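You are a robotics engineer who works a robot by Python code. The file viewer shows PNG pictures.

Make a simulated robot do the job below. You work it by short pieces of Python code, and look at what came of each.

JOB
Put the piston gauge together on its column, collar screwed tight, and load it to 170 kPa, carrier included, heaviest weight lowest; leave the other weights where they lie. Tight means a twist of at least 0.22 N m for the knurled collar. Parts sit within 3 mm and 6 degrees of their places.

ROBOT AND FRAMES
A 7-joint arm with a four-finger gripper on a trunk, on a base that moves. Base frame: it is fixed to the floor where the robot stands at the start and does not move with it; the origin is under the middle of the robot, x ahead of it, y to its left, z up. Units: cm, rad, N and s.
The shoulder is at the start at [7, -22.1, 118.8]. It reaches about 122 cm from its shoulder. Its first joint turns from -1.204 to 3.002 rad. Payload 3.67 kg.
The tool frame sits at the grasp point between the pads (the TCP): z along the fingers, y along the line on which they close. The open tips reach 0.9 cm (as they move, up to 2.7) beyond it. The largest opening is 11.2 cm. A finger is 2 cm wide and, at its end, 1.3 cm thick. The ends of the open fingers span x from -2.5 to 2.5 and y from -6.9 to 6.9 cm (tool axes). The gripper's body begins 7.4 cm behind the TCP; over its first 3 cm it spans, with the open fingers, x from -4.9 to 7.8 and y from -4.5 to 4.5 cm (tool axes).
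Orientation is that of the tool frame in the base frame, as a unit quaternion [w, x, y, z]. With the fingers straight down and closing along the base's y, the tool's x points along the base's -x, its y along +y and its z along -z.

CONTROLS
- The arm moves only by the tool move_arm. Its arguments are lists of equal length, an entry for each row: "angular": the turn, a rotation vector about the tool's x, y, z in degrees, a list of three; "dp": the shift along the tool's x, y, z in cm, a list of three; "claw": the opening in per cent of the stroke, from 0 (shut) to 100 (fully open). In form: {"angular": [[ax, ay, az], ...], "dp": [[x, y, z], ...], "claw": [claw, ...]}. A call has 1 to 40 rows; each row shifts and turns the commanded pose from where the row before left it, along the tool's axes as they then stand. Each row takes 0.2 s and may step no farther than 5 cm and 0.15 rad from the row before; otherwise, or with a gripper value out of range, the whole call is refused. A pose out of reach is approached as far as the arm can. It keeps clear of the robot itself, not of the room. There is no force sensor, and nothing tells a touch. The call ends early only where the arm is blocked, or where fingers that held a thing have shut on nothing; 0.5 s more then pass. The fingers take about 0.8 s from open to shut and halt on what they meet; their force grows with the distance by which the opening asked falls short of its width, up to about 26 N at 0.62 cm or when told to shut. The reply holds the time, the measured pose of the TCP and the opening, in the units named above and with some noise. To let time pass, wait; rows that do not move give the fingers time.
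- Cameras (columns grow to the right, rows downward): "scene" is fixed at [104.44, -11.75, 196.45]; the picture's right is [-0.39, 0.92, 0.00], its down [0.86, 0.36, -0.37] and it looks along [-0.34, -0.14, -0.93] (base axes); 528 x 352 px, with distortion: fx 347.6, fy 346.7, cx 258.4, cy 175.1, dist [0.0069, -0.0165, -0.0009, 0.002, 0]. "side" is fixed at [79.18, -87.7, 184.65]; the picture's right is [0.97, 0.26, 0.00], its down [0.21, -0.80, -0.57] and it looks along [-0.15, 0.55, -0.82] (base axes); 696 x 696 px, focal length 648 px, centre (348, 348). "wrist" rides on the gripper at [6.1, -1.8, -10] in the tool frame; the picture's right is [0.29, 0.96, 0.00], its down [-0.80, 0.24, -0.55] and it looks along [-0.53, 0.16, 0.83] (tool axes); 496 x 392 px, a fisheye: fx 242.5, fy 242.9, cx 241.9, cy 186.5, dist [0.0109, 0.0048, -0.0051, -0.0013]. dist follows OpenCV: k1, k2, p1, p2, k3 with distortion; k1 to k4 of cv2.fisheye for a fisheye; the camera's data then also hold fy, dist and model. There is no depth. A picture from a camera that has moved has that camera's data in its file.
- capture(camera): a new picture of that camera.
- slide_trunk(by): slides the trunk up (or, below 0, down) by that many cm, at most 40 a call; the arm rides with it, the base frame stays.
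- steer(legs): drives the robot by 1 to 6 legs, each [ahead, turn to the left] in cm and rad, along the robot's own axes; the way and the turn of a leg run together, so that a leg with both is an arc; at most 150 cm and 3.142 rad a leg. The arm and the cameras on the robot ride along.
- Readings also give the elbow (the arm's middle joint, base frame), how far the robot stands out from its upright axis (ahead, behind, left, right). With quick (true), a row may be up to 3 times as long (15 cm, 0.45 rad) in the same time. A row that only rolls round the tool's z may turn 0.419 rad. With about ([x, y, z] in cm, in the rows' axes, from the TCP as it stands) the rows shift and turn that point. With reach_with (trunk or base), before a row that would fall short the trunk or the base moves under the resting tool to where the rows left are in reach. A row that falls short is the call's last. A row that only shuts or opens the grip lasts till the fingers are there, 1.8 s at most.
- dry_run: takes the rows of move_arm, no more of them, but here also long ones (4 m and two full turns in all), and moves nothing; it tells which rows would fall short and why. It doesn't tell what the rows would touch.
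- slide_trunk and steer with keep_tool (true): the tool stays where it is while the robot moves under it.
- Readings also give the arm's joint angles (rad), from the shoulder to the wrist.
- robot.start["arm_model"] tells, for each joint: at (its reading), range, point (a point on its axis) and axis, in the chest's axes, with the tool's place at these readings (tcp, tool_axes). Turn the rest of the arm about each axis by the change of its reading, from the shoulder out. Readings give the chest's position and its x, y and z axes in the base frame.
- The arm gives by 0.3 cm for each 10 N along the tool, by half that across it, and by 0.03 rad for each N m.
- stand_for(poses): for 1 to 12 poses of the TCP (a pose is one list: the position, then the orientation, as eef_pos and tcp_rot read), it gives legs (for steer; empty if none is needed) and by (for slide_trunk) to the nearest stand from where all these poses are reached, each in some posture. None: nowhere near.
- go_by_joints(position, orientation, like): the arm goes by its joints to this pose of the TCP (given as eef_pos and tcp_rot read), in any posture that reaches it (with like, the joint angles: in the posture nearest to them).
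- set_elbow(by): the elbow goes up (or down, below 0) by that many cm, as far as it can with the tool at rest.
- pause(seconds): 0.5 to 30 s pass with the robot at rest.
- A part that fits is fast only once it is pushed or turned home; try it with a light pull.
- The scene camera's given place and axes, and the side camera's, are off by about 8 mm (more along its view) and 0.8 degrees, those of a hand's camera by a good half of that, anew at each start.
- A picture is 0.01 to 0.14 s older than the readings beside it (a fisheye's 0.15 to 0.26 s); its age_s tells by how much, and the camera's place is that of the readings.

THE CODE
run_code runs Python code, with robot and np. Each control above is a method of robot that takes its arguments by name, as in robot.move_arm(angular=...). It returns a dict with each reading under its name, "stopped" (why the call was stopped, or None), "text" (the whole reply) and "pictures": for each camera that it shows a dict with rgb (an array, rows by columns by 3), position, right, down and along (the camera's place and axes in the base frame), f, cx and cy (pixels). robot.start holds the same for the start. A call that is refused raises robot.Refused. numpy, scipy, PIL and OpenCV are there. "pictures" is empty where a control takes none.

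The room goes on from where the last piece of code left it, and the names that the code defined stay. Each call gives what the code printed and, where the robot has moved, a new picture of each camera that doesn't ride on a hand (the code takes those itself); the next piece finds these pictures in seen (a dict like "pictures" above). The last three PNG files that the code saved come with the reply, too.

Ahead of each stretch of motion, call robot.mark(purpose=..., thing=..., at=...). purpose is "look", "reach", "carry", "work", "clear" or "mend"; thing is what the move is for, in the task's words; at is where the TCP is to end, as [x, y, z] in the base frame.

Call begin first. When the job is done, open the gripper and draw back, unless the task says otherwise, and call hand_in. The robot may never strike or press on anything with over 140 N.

Request:
begin()

```text
The code runs in /workdir/runs/start0.
time: 0.0
eef_pos: [42.3, -59.29, 116.93]
tcp_rot: [0.0, 0.001, 1.0, 0.0]
width: 11.19
joint angles: [2.896, 0.04, -0.887, 2.128, 0.223, -0.84, -1.026]
elbow: [21.96, -26.87, 168.2]
trunk travel left (down, up): [-63.6, 20.4]
robot x, y, heading: [0.1, 0.18, -0.003]
stands out: [48.9, 28.0, 30.0, 67.1]
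chest position: [0.04, -0.18, 118.72]
chest axes: [[1.0, 0.0, -0.0001], [0.0, 1.0, 0.0004], [0.0001, -0.0004, 1.0]]
at 0 s; pictures: scene, side
```

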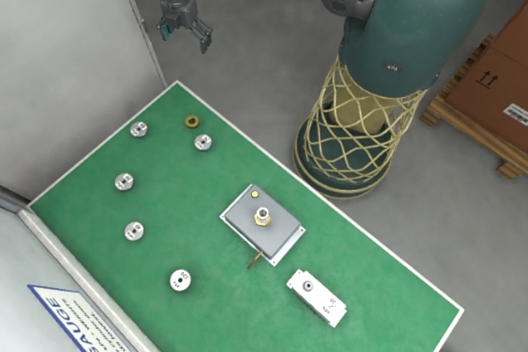

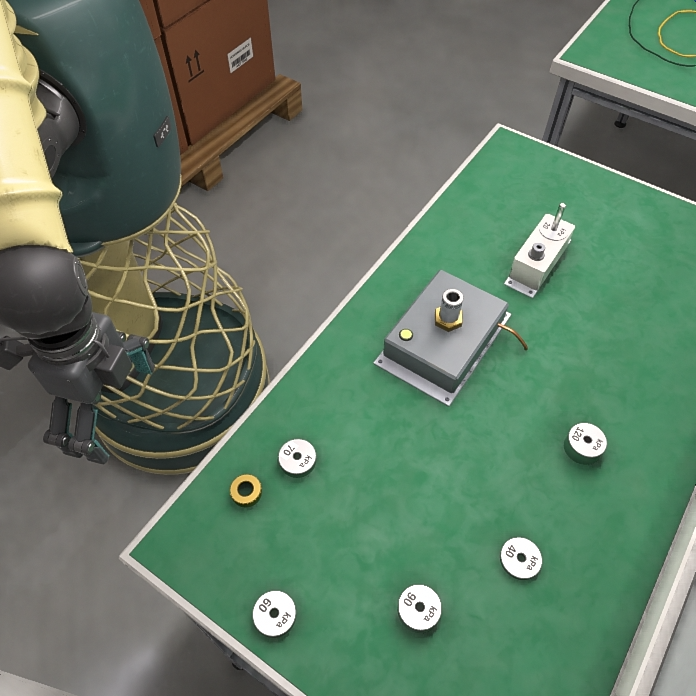

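```python
from PIL import Image
import cv2
print(robot.start.keys())
print(robot.start['arm_model'])
P=robot.start['pictures']
for k,v in P.items():
    print(k,{a:b for a,b in v.items() if a!='rgb'})
def crop(pic,box,s,name):
    im=Image.fromarray(pic['rgb'] if isinstance(pic,dict) else pic).crop(box)
    im=im.resize((int(im.width*s),int(im.height*s)),Image.BICUBIC); im.save(name)
crop(P['side'],(360,180,620,420),4,'a.png')
crop(P['scene'],(200,160,380,340),5,'b.png')
w=robot.capture(camera='wrist')
print(w.keys())
crop(w['pictures']['wrist'],(0,0,496,392),2,'c.png')
print({a:b for a,b in w['pictures']['wrist'].items() if a!='rgb'})
```

```text
dict_keys(['stopped', 'text', 'time', 'eef_pos', 'tcp_rot', 'width', 'joint angles', 'elbow', 'trunk travel left (down, up)', 'robot x, y, heading', 'stands out', 'chest position', 'chest axes', 'pictures', 'arm_model'])
{'at': [2.89533, 0.03944, -0.8861, 2.12668, 0.22305, -0.83968, -1.02573], 'range': [[-1.15192, 2.96706], [-0.40143, 2.56563], [-2.56563, 2.56563], [0.03491, 2.51327], [-2.86234, 2.86234], [-2.00713, 2.00713], [-3.00197, 3.00197]], 'point': [[6.99, -13.57, 0.01], [6.99, -22.1, 0.02], [10.79, -22.71, 15.14], [21.87, -26.96, 49.74], [29.72, -38.35, 42.15], [42.33, -59.14, 20.37], [42.33, -59.15, 14.87]], 'axis': [[0.0, -1.0, 0.0004], [0.9698, -0.0001, -0.2438], [0.2436, -0.039, 0.9691], [0.7573, 0.6319, -0.1649], [0.3861, -0.6369, -0.6673], [-0.8551, -0.5185, 0.0001], [0.0002, -0.0006, -1.0]], 'slides': [False, False, False, False, False, False, False], 'tcp': [42.33, -59.15, -1.78], 'tool_axes': [[-1.0, -0.0001, -0.0002], [-0.0001, 1.0, -0.0006], [0.0002, -0.0006, -1.0]]}
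scene {'position': array([104.44, -11.75, 196.45]), 'right': array([-0.3889,  0.9213,  0.    ]), 'down': array([ 0.8568,  0.3617, -0.3675]), 'along': array([-0.3386, -0.1429, -0.93  ]), 'f': 347.6, 'cx': 258.4, 'cy': 175.1, 'fy': 346.7, 'dist': array([ 0.0069, -0.0165, -0.0009,  0.002 ,  0.    ]), 'model': 'radial', 'age_s': 0.043}
wrist {'position': array([ 36.14, -61.04, 126.91]), 'right': array([-0.288 ,  0.9577,  0.001 ]), 'down': array([0.7978, 0.2393, 0.5534]), 'along': array([ 0.5297,  0.1602, -0.833 ]), 'f': 242.5, 'cx': 241.9, 'cy': 186.5, 'fy': 242.9, 'dist': array([ 0.0109,  0.0048, -0.0051, -0.0013]), 'model': 'fisheye', 'age_s': 0.185}
side {'position': array([ 79.18, -87.7 , 184.65]), 'right': array([0.9657, 0.2598, 0.    ]), 'down': array([ 0.2142, -0.7962, -0.5658]), 'along': array([-0.147 ,  0.5464, -0.8245]), 'f': 648.0, 'cx': 348.0, 'cy': 348.0, 'age_s': 0.017}
dict_keys(['stopped', 'text', 'taken', 'pictures'])
{'position': array([ 36.14, -61.04, 126.91]), 'right': array([-0.288 ,  0.9577,  0.001 ]), 'down': array([0.7978, 0.2393, 0.5534]), 'along': array([ 0.5297,  0.1602, -0.833 ]), 'f': 242.5, 'cx': 241.9, 'cy': 186.5, 'fy': 242.9, 'dist': array([ 0.0109,  0.0048, -0.0051, -0.0013]), 'model': 'fisheye', 'age_s': 0.185}
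at 0 s; pictures: a.png, b.png, c.png
```

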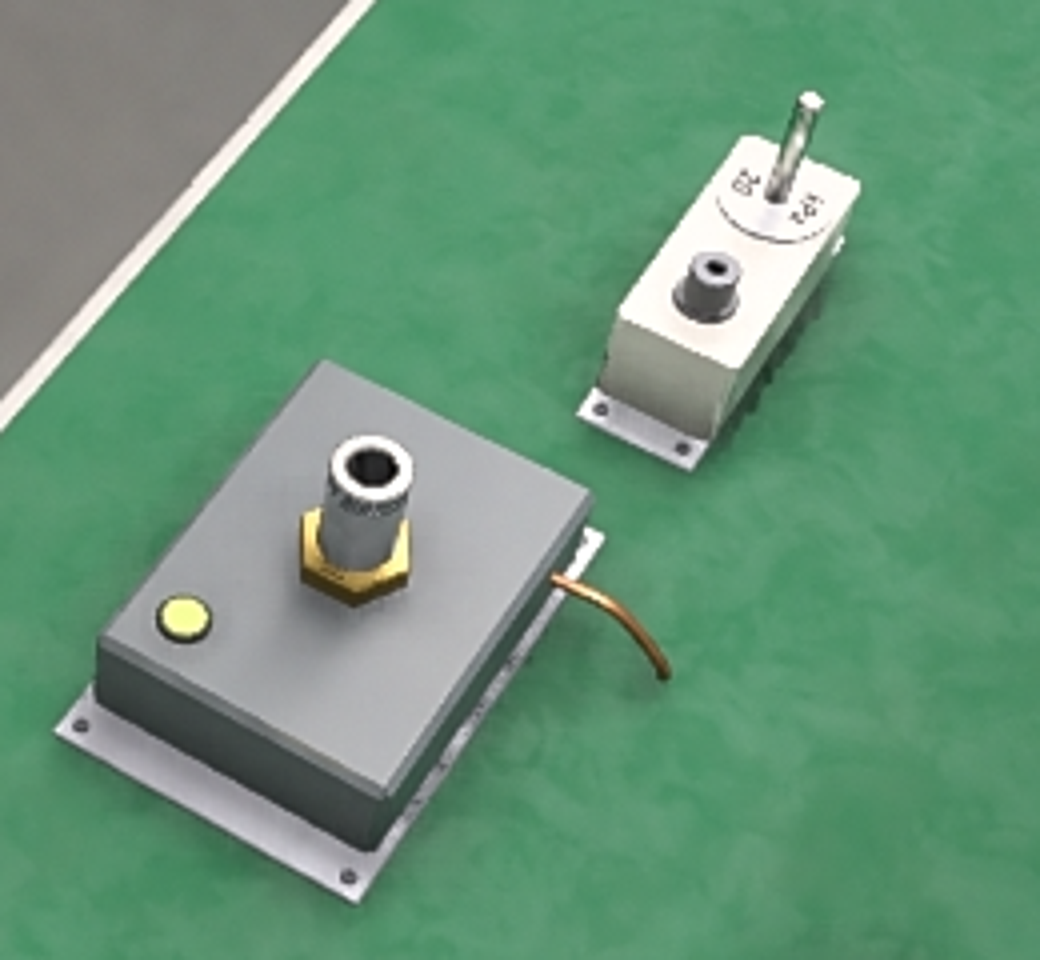

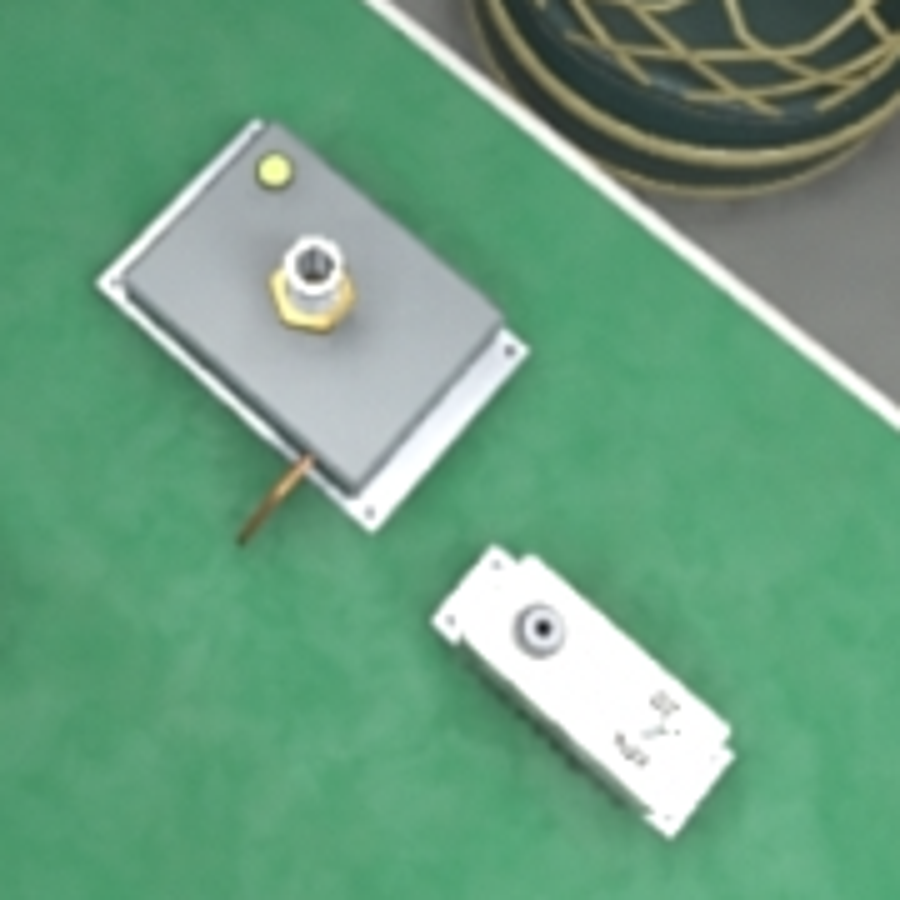

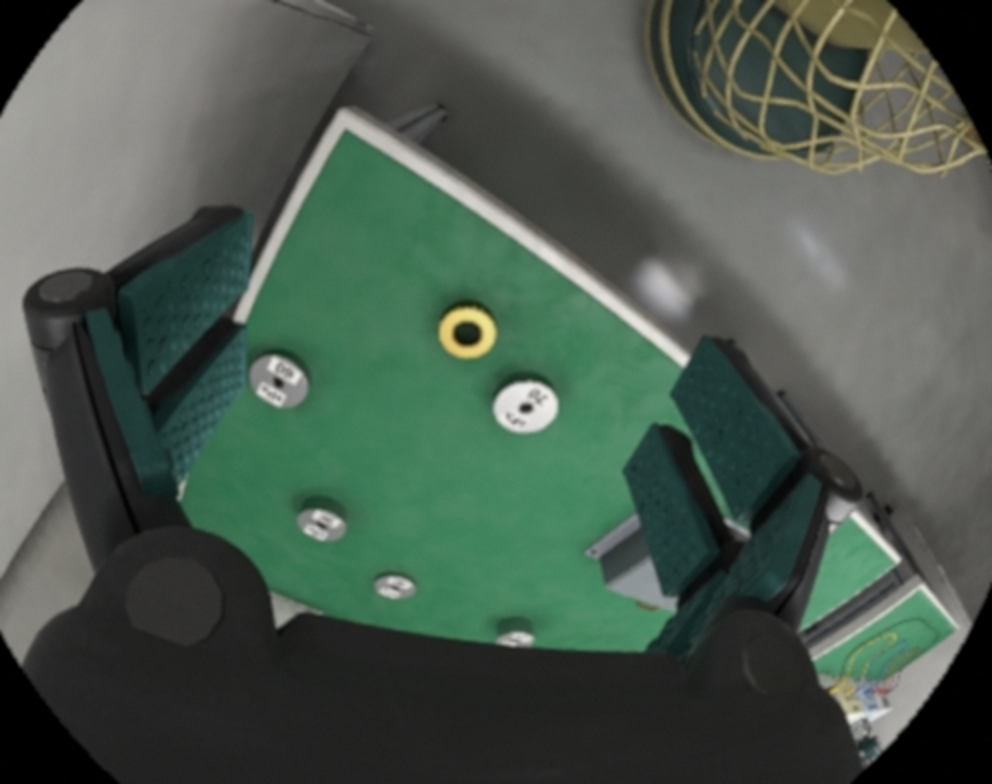

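```python
def avg(cam,n=8):
    ps=[robot.capture(camera=cam)['pictures'][cam] for _ in range(n)]
    p=dict(ps[-1]); p['rgb']=np.mean([q['rgb'].astype(float) for q in ps],0).round().astype(np.uint8)
    for k in ['position','right','down','along']: p[k]=np.mean([q[k] for q in ps],0)
    return p
S0=avg('scene');D0=avg('side');W0=avg('wrist')
src=np.float32([[27,284],[80,291],[140,358],[70,362]])
dst=np.float32([[900,50],[900,550],[100,550],[100,50]])
H=cv2.getPerspectiveTransform(src,dst)
Image.fromarray(cv2.warpPerspective(S0['rgb'],H,(1000,600),flags=cv2.INTER_CUBIC)).save('a.png')
crop(D0,(210,400,630,660),3,'b.png')
crop(S0,(90,90,250,310),5,'c.png')
```

```text
at 0 s; pictures: a.png, b.png, c.png
```

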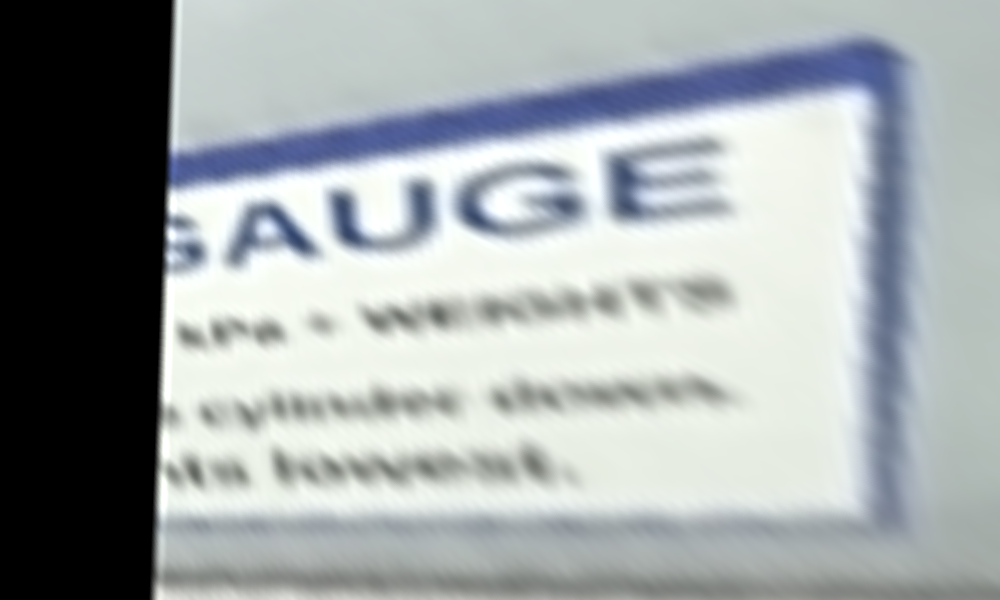

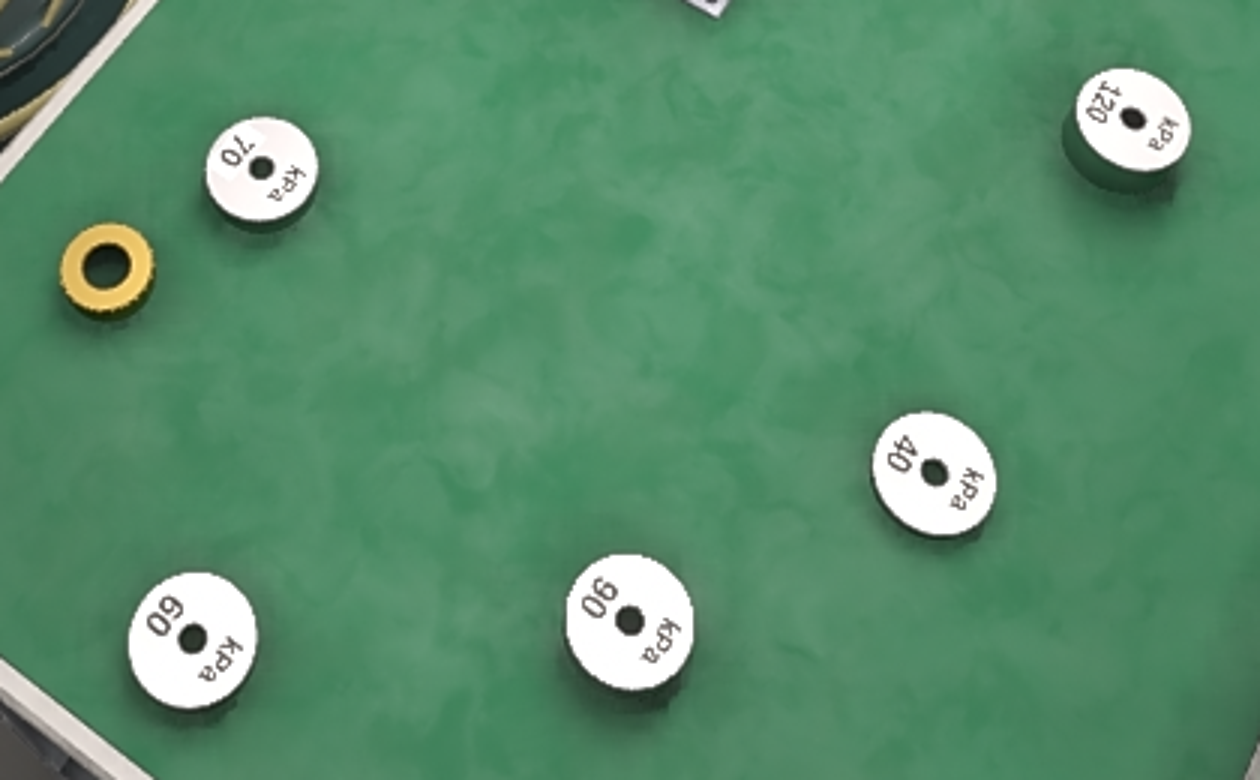

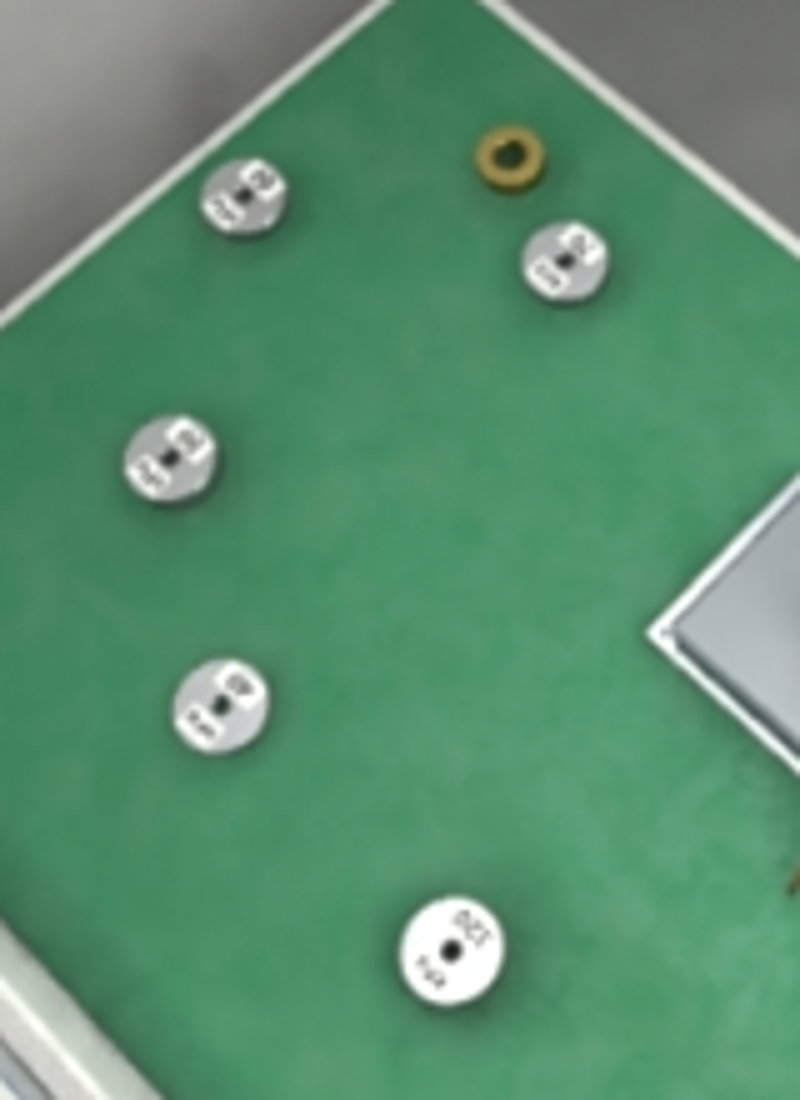

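```python
from scipy.spatial.transform import Rotation as Rot
from scipy.optimize import least_squares
from PIL import ImageDraw
def camR(p):
    M=np.array([p['right'],p['down'],p['along']]).T
    U,_,Vt=np.linalg.svd(M); return U@Vt
def Kmat(p): return np.array([[p['f'],0,p['cx']],[0,p.get('fy',p['f']),p['cy']],[0,0,1.]])
def proj(p,X):
    X=np.atleast_2d(np.array(X,float)); c=(X-p['position'])@camR(p)
    fx,fy=p['f'],p.get('fy',p['f'])
    if p.get('model')=='fisheye':
        r=np.hypot(c[:,0],c[:,1]); th=np.arctan2(r,c[:,2]); k=p['dist']
        td=th*(1+k[0]*th**2+k[1]*th**4+k[2]*th**6+k[3]*th**8); s=td/np.maximum(r,1e-9)
        x,y=c[:,0]*s,c[:,1]*s
    else:
        x,y=c[:,0]/c[:,2],c[:,1]/c[:,2]
        if p.get('model')=='radial':
            k1,k2,p1,p2,k3=p['dist']; r2=x*x+y*y; d=1+k1*r2+k2*r2**2+k3*r2**3
            x,y=x*d+2*p1*x*y+p2*(r2+2*x*x), y*d+p1*(r2+2*y*y)+2*p2*x*y
    return np.c_[fx*x+p['cx'],fy*y+p['cy']]
def ray(p,uv):
    uv=np.array(uv,float).reshape(-1,1,2); K=Kmat(p)
    if p.get('model')=='fisheye': n=cv2.fisheye.undistortPoints(uv,K,np.array(p['dist']))
    else: n=cv2.undistortPoints(uv,K,np.array(p.get('dist',np.zeros(5))))
    n=n.reshape(-1,2); d=np.c_[n,np.ones(len(n))]@camR(p).T
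    d/=np.linalg.norm(d,axis=1)[:,None]
    return d[0] if len(d)==1 else d
def tri(obs):
    A=np.zeros((3,3));b=np.zeros(3)
    for p,uv in obs:
        d=ray(p,uv);M=np.eye(3)-np.outer(d,d);A+=M;b+=M@p['position']
    X=np.linalg.solve(A,b)
    return X,[np.round(proj(p,X)[0]-uv,1) for p,uv in obs]
def onz(p,uv,z):
    d=ray(p,uv); return p['position']+d*(z-p['position'][2])/d[2]
def gcrop(pic,box,s,name,step=10,pts=None,lines=None,gamma=1.0):
    a=pic['rgb']
    if gamma!=1: a=(255*(a/255.)**gamma).astype(np.uint8)
    im=Image.fromarray(a).crop(box); im=im.resize((im.width*s,im.height*s),Image.BICUBIC)
    d=ImageDraw.Draw(im)
    T=lambda u,v:((u-box[0]+.5)*s,(v-box[1]+.5)*s)
    for u in range((box[0]//step+1)*step,box[2],step):
        x=T(u,0)[0]; d.line([x,0,x,8],fill='red'); d.text((x-8,9),str(u),fill='red')
    for v in range((box[1]//step+1)*step,box[3],step):
        y=T(0,v)[1]; d.line([0,y,8,y],fill='red'); d.text((10,y-5),str(v),fill='red')
    if pts is not None:
        for u,v in pts:
            x,y=T(u,v); d.ellipse([x-1.2,y-1.2,x+1.2,y+1.2],fill='red')
    if lines is not None:
        for L in lines: d.line([T(u,v) for u,v in L],fill='magenta')
    if name: im.save(name)
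    return im
def un(box,s,x,y): return np.array([box[0]+x/s-.5,box[1]+y/s-.5])
b1=(360,180);b2=(200,160);b3=(210,400);b4=(90,90)
F={
'col':(un(b1,4,372,467),un(b2,5,314,265),None),
'cyl':(un(b1,4,716,267),un(b2,5,543,627),None),
'lamp':(un(b1,4,185,618),un(b2,5,275,170),None),
'h1':(un(b1,4,348,876),un(b2,5,117,285),None),
'h2':(un(b1,4,601,409),un(b2,5,496,565),None),
'h3':(un(b1,4,683,448),un(b2,5,451,621),None),
'pipe':(un(b1,4,666,677),un(b2,5,241,543),None),
'collar':(un(b3,3,107,266),un(b4,5,510,155),un((0,0),2,467,333)),
'w70':(un(b3,3,262,167),un(b4,5,565,261),un((0,0),2,526,408)),
'w60':(un(b3,3,193,639),un(b4,5,244,195),un((0,0),2,278,383)),
'w90':(un(b3,3,630,621),un(b4,5,170,458),un((0,0),2,321,524)),
'w40':(un(b3,3,934,472),un(b4,5,221,706),un((0,0),2,395,587)),
'w120':(un(b3,3,1133,118),un(b4,5,451,950),None),
'tc1':((120,557),(177,80),un((0,0),2,343,112)),
'tc2':((498,124),(464,310),None),
}
for k,(a,b,c) in F.items():
    X,e=tri([(D0,a),(S0,b)]); print(k,X.round(2),e)
    if c is not None:
        X,e=tri([(D0,a),(S0,b),(W0,c)]); print('    w',X.round(2),e)
gcrop(D0,(515,195,585,275),12,'a.png');gcrop(D0,(425,280,480,340),14,'b.png');gcrop(S0,(290,265,355,330),14,'c.png',gamma=3)
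```

```text
col [ 79.36 -20.45 103.67] [array([6. , 3.6]), array([ 2.4, -3.2])]
cyl [92.07 -1.94 99.85] [array([5.4, 2.8]), array([ 2.4, -3.3])]
lamp [ 73.27 -25.44  97.78] [array([5.9, 3.7]), array([ 2.3, -3.1])]
h1 [ 82.13 -32.25  91.98] [array([6.7, 3.9]), array([ 2.5, -3.2])]
h2 [88.94 -4.87 92.46] [array([5.5, 3. ]), array([ 2.4, -3.2])]
h3 [92.86 -6.15 92.4 ] [array([5.7, 2.9]), array([ 2.4, -3.3])]
pipe [ 93.54 -18.97  92.2 ] [array([6.1, 3.1]), array([ 2.5, -3.1])]
collar [ 56.07 -56.13  93.63] [array([7.3, 4.8]), array([ 2.1, -3.1])]
    w [ 55.38 -56.42  92.15] [array([3.4, 9.3]), array([ 3. , -2.8]), array([1.9, 3.6])]
w70 [ 61.85 -49.07  93.6 ] [array([7.2, 4.7]), array([ 2.3, -3.2])]
    w [ 61.29 -49.23  92.13] [array([3.9, 8.8]), array([ 3.2, -2.7]), array([1.4, 2.9])]
w60 [ 65.68 -71.45  93.12] [array([8. , 5.4]), array([ 2.4, -2.9])]
    w [ 65.24 -71.93  92.05] [array([4.4, 9.9]), array([ 2.8, -2.9]), array([2.4, 2.6])]
w90 [ 84.29 -65.75  93.61] [array([8.3, 5.2]), array([ 2.9, -2.9])]
    w [ 84.1  -66.19  92.58] [array([ 5.6, 10. ]), array([ 3.1, -2.7]), array([2.1, 1.8])]
w40 [ 96.83 -55.12  92.36] [array([8.2, 4.5]), array([ 3.1, -3. ])]
    w [ 96.81 -55.42  91.35] [array([6.2, 8.6]), array([ 3.4, -2.7]), array([1.5, 1.4])]
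w120 [104.13 -35.15  94.65] [array([7.3, 3.3]), array([ 2.9, -3.2])]
tc1 [ 41.94 -69.74  91.52] [array([7.8, 5. ]), array([ 1.8, -3.1])]
    w [ 40.99 -70.17  90.29] [array([2.8, 8.7]), array([ 2.7, -3.3]), array([1.8, 4.7])]
tc2 [80.55 41.31 92.11] [array([4. , 2.7]), array([ 2.3, -3.2])]
at 0 s; pictures: a.png, b.png, c.png
```

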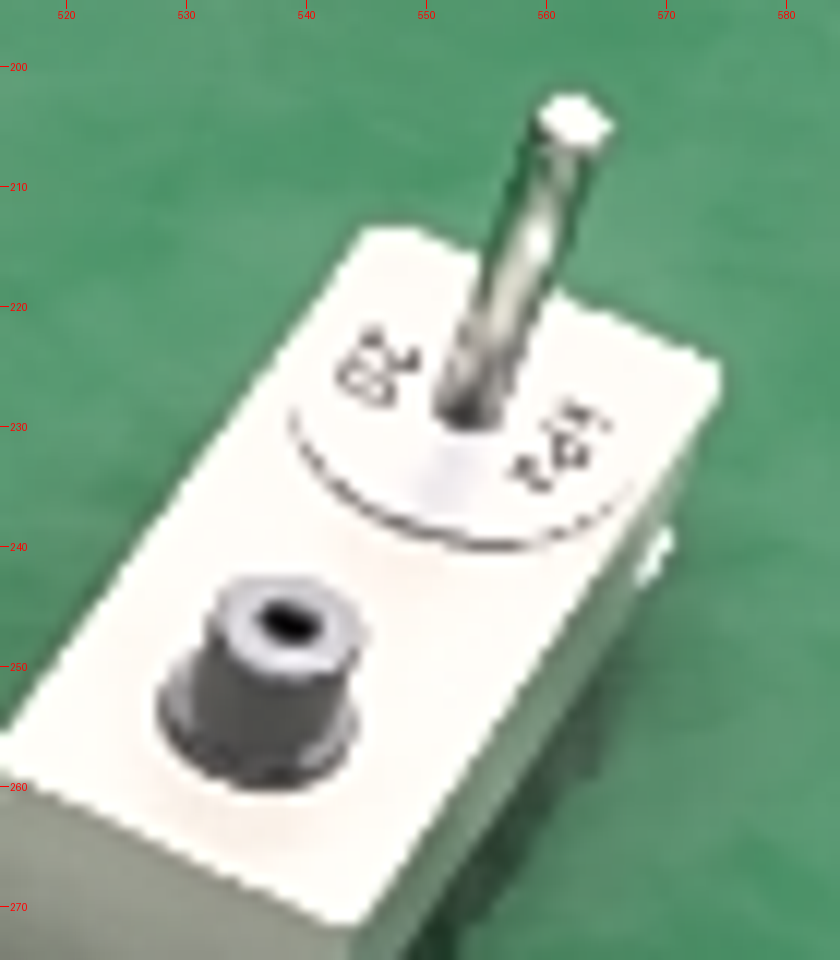

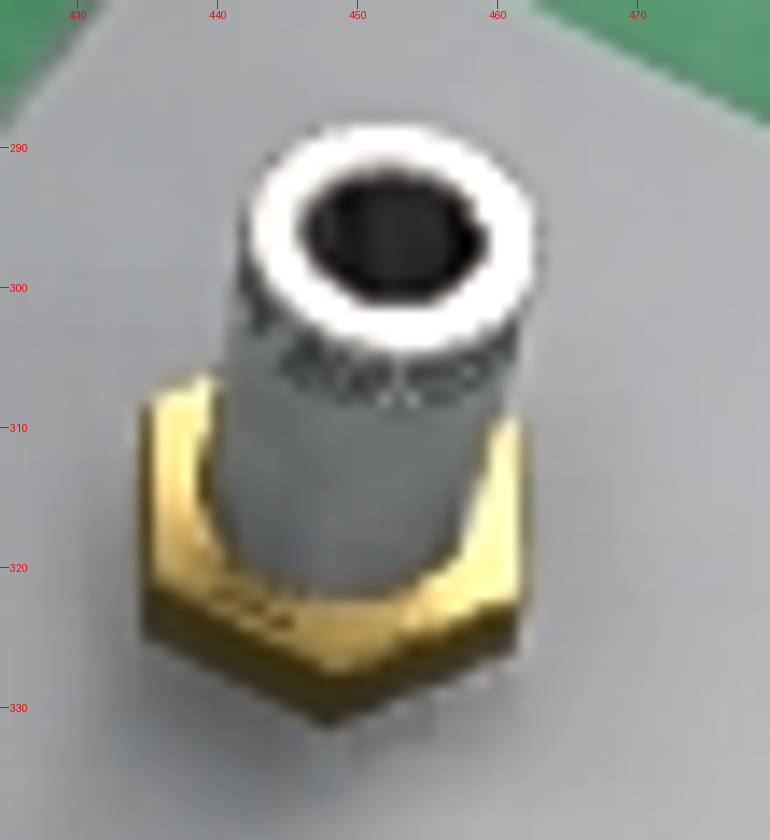

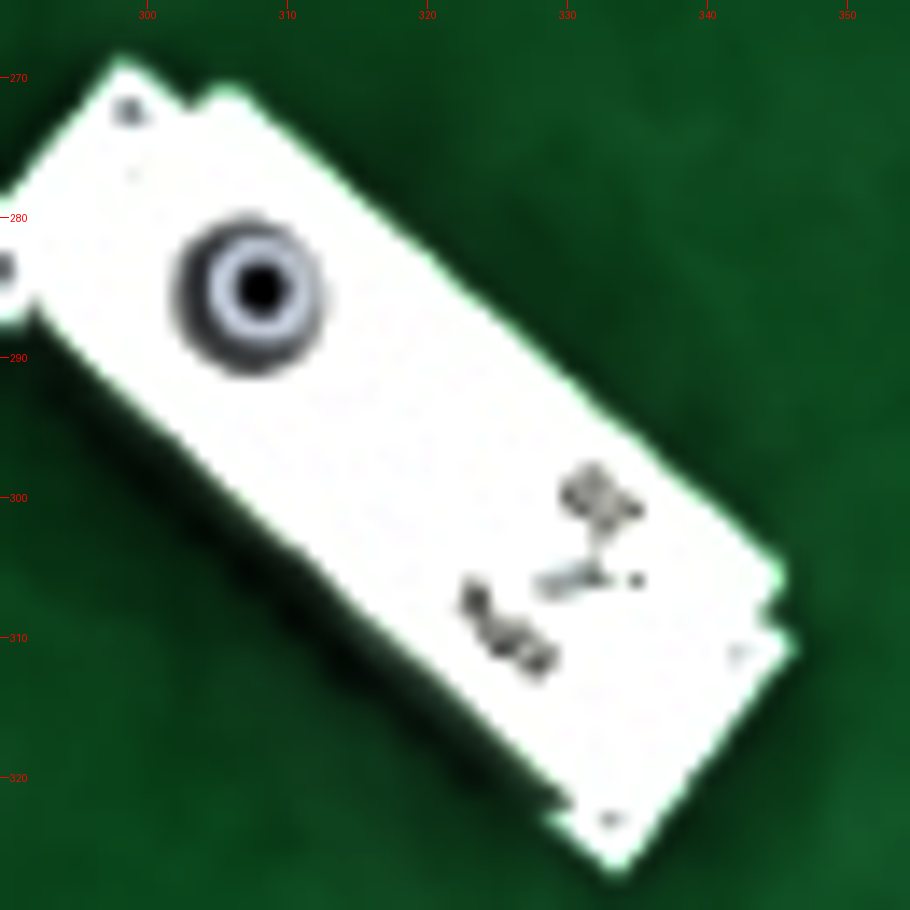

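```python
gcrop(D0,(0,310,170,480),6,'a.png',gamma=0.6);gcrop(S0,(145,0,230,65),12,'b.png',gamma=0.6)
def quat2R(q): return Rot.from_quat([q[1],q[2],q[3],q[0]]).as_matrix()
def R2quat(R):
    q=Rot.from_matrix(R).as_quat(); return [q[3],q[0],q[1],q[2]]
p0=np.array(robot.start['eef_pos']);R0=quat2R(robot.start['tcp_rot'])
pts=[p0+R0@np.array([x,y,z]) for x in(-2.5,-.5,.5,2.5) for y in(-5.6,5.6) for z in (0.9,0,-2)]+[p0]
gcrop(W0,(0,60,496,392),3,'c.png',step=20,pts=proj(W0,pts),gamma=0.55)
```

```text
at 0 s; pictures: a.png, b.png, c.png
```

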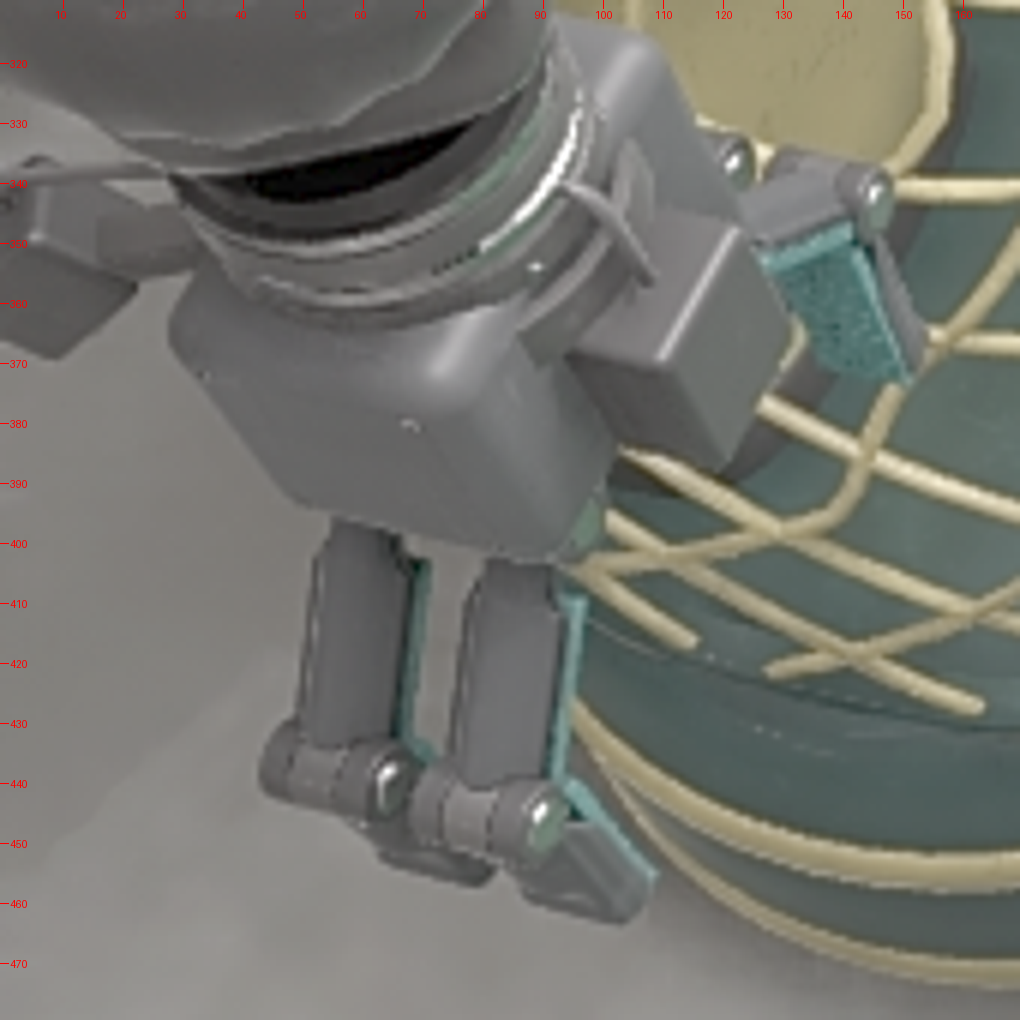

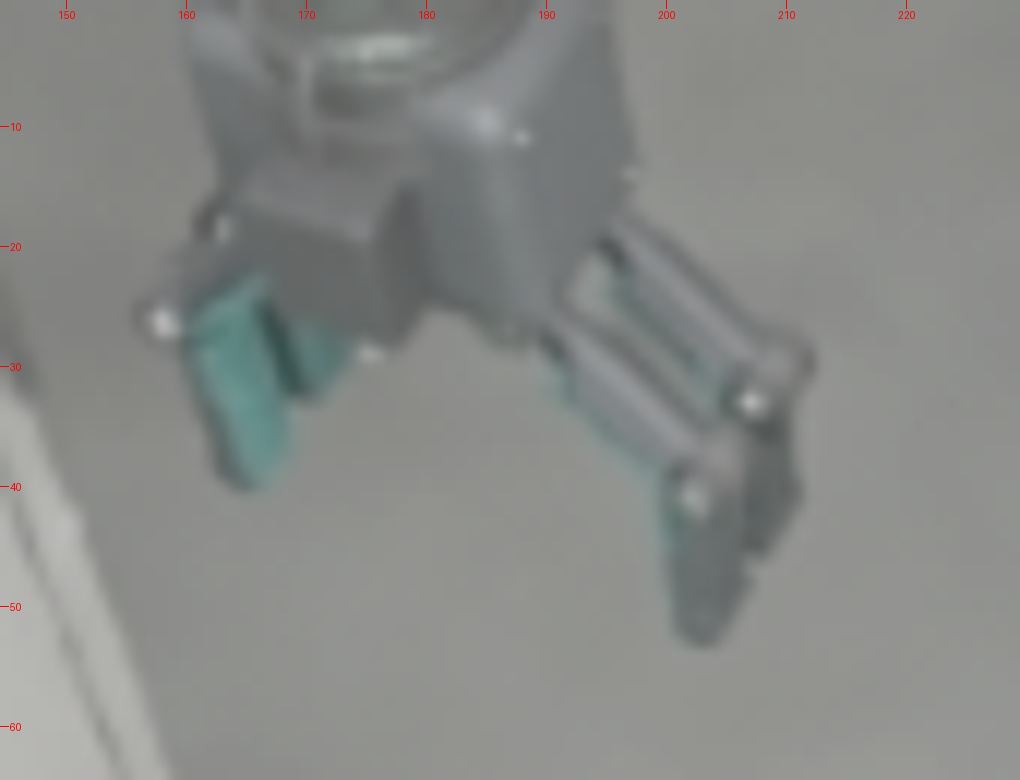

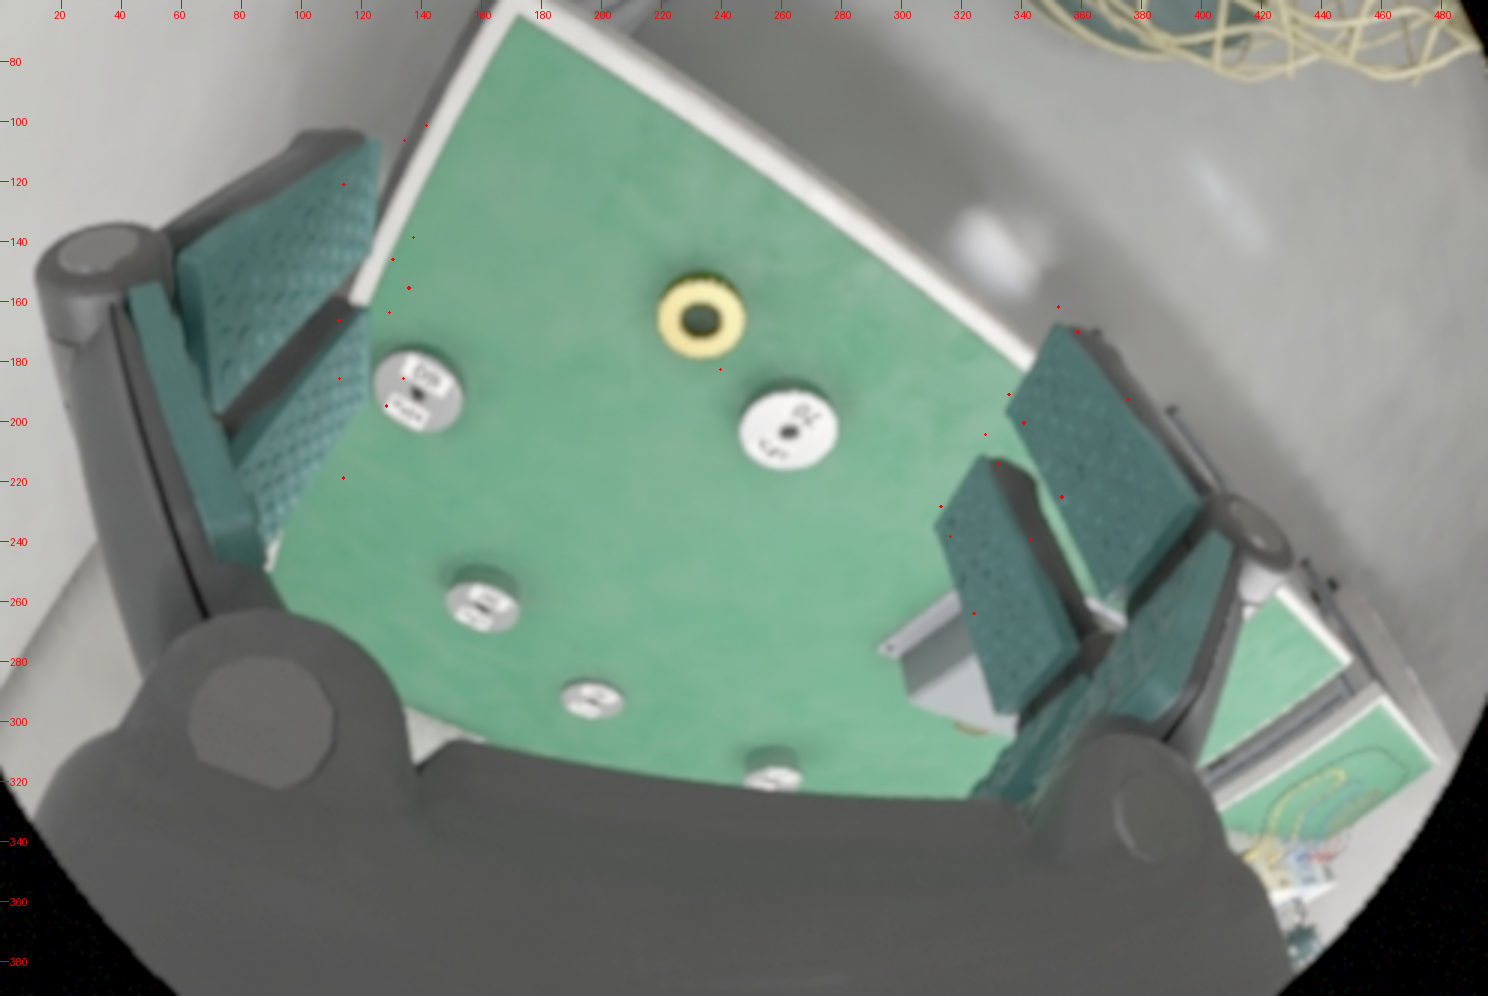

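```python
def Ryaw(deg):
    a=np.radians(deg); x=np.array([np.cos(a),np.sin(a),0]); z=np.array([0,0,-1.]); return np.array([x,np.cross(z,x),z]).T
def yaw_of(R): return np.degrees(np.arctan2(R[1,0],R[0,0]))
# nominal wrist camera in the tool frame
CW_p=R0.T@(P['wrist']['position']-p0); CW_R=R0.T@camR(P['wrist'])
print(CW_p,CW_R.T)
def corr(p,d):
    R=camR(p); q=dict(p); q['position']=p['position']+R@d[:3]
    R2=R@Rot.from_rotvec(d[3:6]).as_matrix(); q['right'],q['down'],q['along']=R2.T; return q
WT=dict(W0); WT['position']=CW_p; WT['right'],WT['down'],WT['along']=CW_R.T
bb=(0,60)
tips=[((2.5,5.6),(1056,324),1.5),((.5,5.6),(1006,410),1.5),((-.5,5.6),(983,455),1.5),((-2.5,5.6),(934,526),1.5),((2.5,-5.6),(381,138),1.5),((-2.5,-5.6),(368,402),3)]
OBS=[]
for k,(a,b,c) in F.items():
    s=1.2 if k.startswith('tc') or k=='pipe' else .4
    OBS+= [(k,'side',D0,np.array(a,float),s),(k,'scene',S0,np.array(b,float),s)]
    if c is not None: OBS.append((k,'wrist',W0,c,s*1.5))
OBS+=[('h0','side',D0,un(b1,4,81,725),.4),('h0','wrist',W0,un(bb,3,889,649),.7)]
def BA(OBS,verbose=True):
    names=sorted({o[0] for o in OBS}); names=[n for n in names if sum(o[0]==n for o in OBS)>1]
    OB=[o for o in OBS if o[0] in names]
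    X0=np.array([tri([(o[2],o[3]) for o in OB if o[0]==n])[0] for n in names])
    ci={'side':0,'scene':1,'wrist':2}
    def res(x):
        d=x[:18].reshape(3,6);e=x[18:20];X=dict(zip(names,x[20:].reshape(-1,3)));r=[];cache={}
        for n,c,p,uv,s in OB:
            if id(p) not in cache: cache[id(p)]=corr(p,d[ci[c]])
            r+=list((proj(cache[id(p)],X[n])[0]-uv)/s)
        w=corr(WT,d[2])
        for (tx,ty),uv,s in tips: r+=list((proj(w,[tx,ty+np.sign(ty)*e[0],.9+e[1]])[0]-un(bb,3,*uv))/s)
        r+=list(e/.1)
        for i,(sp,sr) in enumerate([(.8,.012),(.8,.012),(.4,.007)]): r+=list(d[i,:3]/sp)+list(d[i,3:]/sr)
        for a,b,s in [('h0','h1',.02),('h2','h3',.02),('h1','h2',.1),('tc1','tc2',.1)]: r.append((X[a][2]-X[b][2])/s)
        return np.array(r)
    s=least_squares(res,np.r_[np.zeros(20),X0.ravel()],loss='soft_l1',f_scale=2)
    d=s.x[:18].reshape(3,6);X=dict(zip(names,s.x[20:].reshape(-1,3)))
    sd=np.sqrt(np.diag(np.linalg.inv(s.jac.T@s.jac)))
    if verbose:
        print('cost',s.cost);print(d.round(4),s.x[18:20]);print('sd wrist',sd[12:18].round(4))
        for i,n in enumerate(names): print(n,X[n].round(2),sd[20+3*i:23+3*i].round(2),[ (o[1][:2],)+tuple(float(v) for v in (proj(corr(o[2],d[ci[o[1]]]),X[n])[0]-o[3]).round(1)) for o in OB if o[0]==n])
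    return dict(zip(ci,d)),X
DC,X=BA(OBS)
cmd_p=p0.copy();cmd_R=R0.copy();cmd_c=100.
def rows_for(poses,p=None,R=None):
    p=cmd_p if p is None else p; R=cmd_R if R is None else R
    A=[];D=[];C=[]
    for q,Q,c in poses:
        D.append([float(v) for v in R.T@(np.array(q)-p)]);A.append([float(v) for v in np.degrees(Rot.from_matrix(R.T@Q).as_rotvec())]);C.append(float(np.clip(c,0,100)));p=np.array(q,float);R=Q
    return dict(angular=A,dp=D,claw=C)
r=robot.dry_run(**rows_for([([78,-21,112],Ryaw(105),60),([92,-2,107],Ryaw(72),45),([92,-2,99],Ryaw(72),45),([92,-2,112],Ryaw(72),45),([95,6,112],Ryaw(72),45),([95,6,100],Ryaw(72),45),([84,-66,110],Ryaw(72),45),([84,-66,92],Ryaw(72),45)]))
print(r['text'])
```

```text
[ 6.15648768 -1.76231649 -9.98      ] [[ 0.28989103  0.95705911 -0.00102511]
 [-0.797328    0.24091611 -0.55337825]
 [-0.52936873  0.16123673  0.83292945]]
cost 188.44601490125058
[[-3.623e-01  3.812e-01 -3.040e-01 -1.360e-02  1.050e-02 -2.300e-03]
 [ 5.380e-02 -1.380e-01  2.220e-02  6.000e-04  8.000e-03  7.900e-03]
 [ 3.794e-01 -3.177e-01  5.062e-01 -1.100e-03  2.000e-04  8.000e-04]] [ 0.09486197 -0.03182009]
sd wrist [0.0974 0.0994 0.1853 0.0056 0.0061 0.0045]
col [ 79.45 -20.27 101.63] [0.45 0.37 0.46] [('si', 0.0, 0.0), ('sc', 0.1, -0.1)]
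collar [ 55.29 -56.39  90.76] [0.29 0.2  0.53] [('si', -0.2, 0.2), ('sc', 0.4, 0.1), ('wr', 0.0, 0.5)]
cyl [92.56 -1.5  97.63] [0.57 0.5  0.5 ] [('si', -0.0, -0.0), ('sc', -0.0, 0.0)]
h0 [ 69.8  -28.26  90.08] [0.42 0.33 0.51] [('si', 0.3, 0.4), ('wr', 36.5, -27.4)]
h1 [ 82.24 -32.48  90.08] [0.46 0.32 0.51] [('si', 0.2, -0.3), ('sc', -0.4, -0.6)]
h2 [89.38 -4.47 90.05] [0.57 0.49 0.51] [('si', 0.0, -0.1), ('sc', -0.1, -0.1)]
h3 [93.38 -5.82 90.05] [0.58 0.49 0.51] [('si', 0.0, -0.0), ('sc', -0.0, -0.1)]
lamp [ 73.24 -25.3   95.51] [0.42 0.34 0.49] [('si', -0.0, -0.0), ('sc', -0.1, 0.1)]
pipe [ 93.99 -18.93  89.98] [0.58 0.51 0.71] [('si', -0.0, -0.0), ('sc', -0.1, 0.1)]
tc1 [ 40.62 -70.35  88.49] [0.29 0.25 0.69] [('si', -0.5, 0.1), ('sc', -0.1, -0.2), ('wr', 0.7, 1.4)]
tc2 [81.05 43.56 88.49] [0.74 0.97 0.69] [('si', -0.4, 0.2), ('sc', 0.0, 0.4)]
w120 [104.64 -35.53  92.82] [0.57 0.38 0.48] [('si', -0.1, -0.0), ('sc', -0.1, 0.1)]
w40 [ 97.11 -55.73  90.37] [0.52 0.31 0.48] [('si', -0.1, -0.1), ('sc', 0.1, 0.3), ('wr', -0.9, 0.2)]
w60 [ 65.19 -72.21  90.81] [0.34 0.23 0.48] [('si', 0.0, -0.0), ('sc', -0.4, -0.1), ('wr', 0.3, -0.2)]
w70 [ 61.27 -49.17  90.84] [0.33 0.23 0.5 ] [('si', -0.1, 0.0), ('sc', 0.6, 0.0), ('wr', -0.6, 0.3)]
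w90 [ 84.24 -66.47  91.53] [0.44 0.27 0.47] [('si', -0.1, -0.0), ('sc', -0.0, 0.2), ('wr', -0.2, 0.0)]
every row is in reach
at 0 s; pictures: scene, side
```

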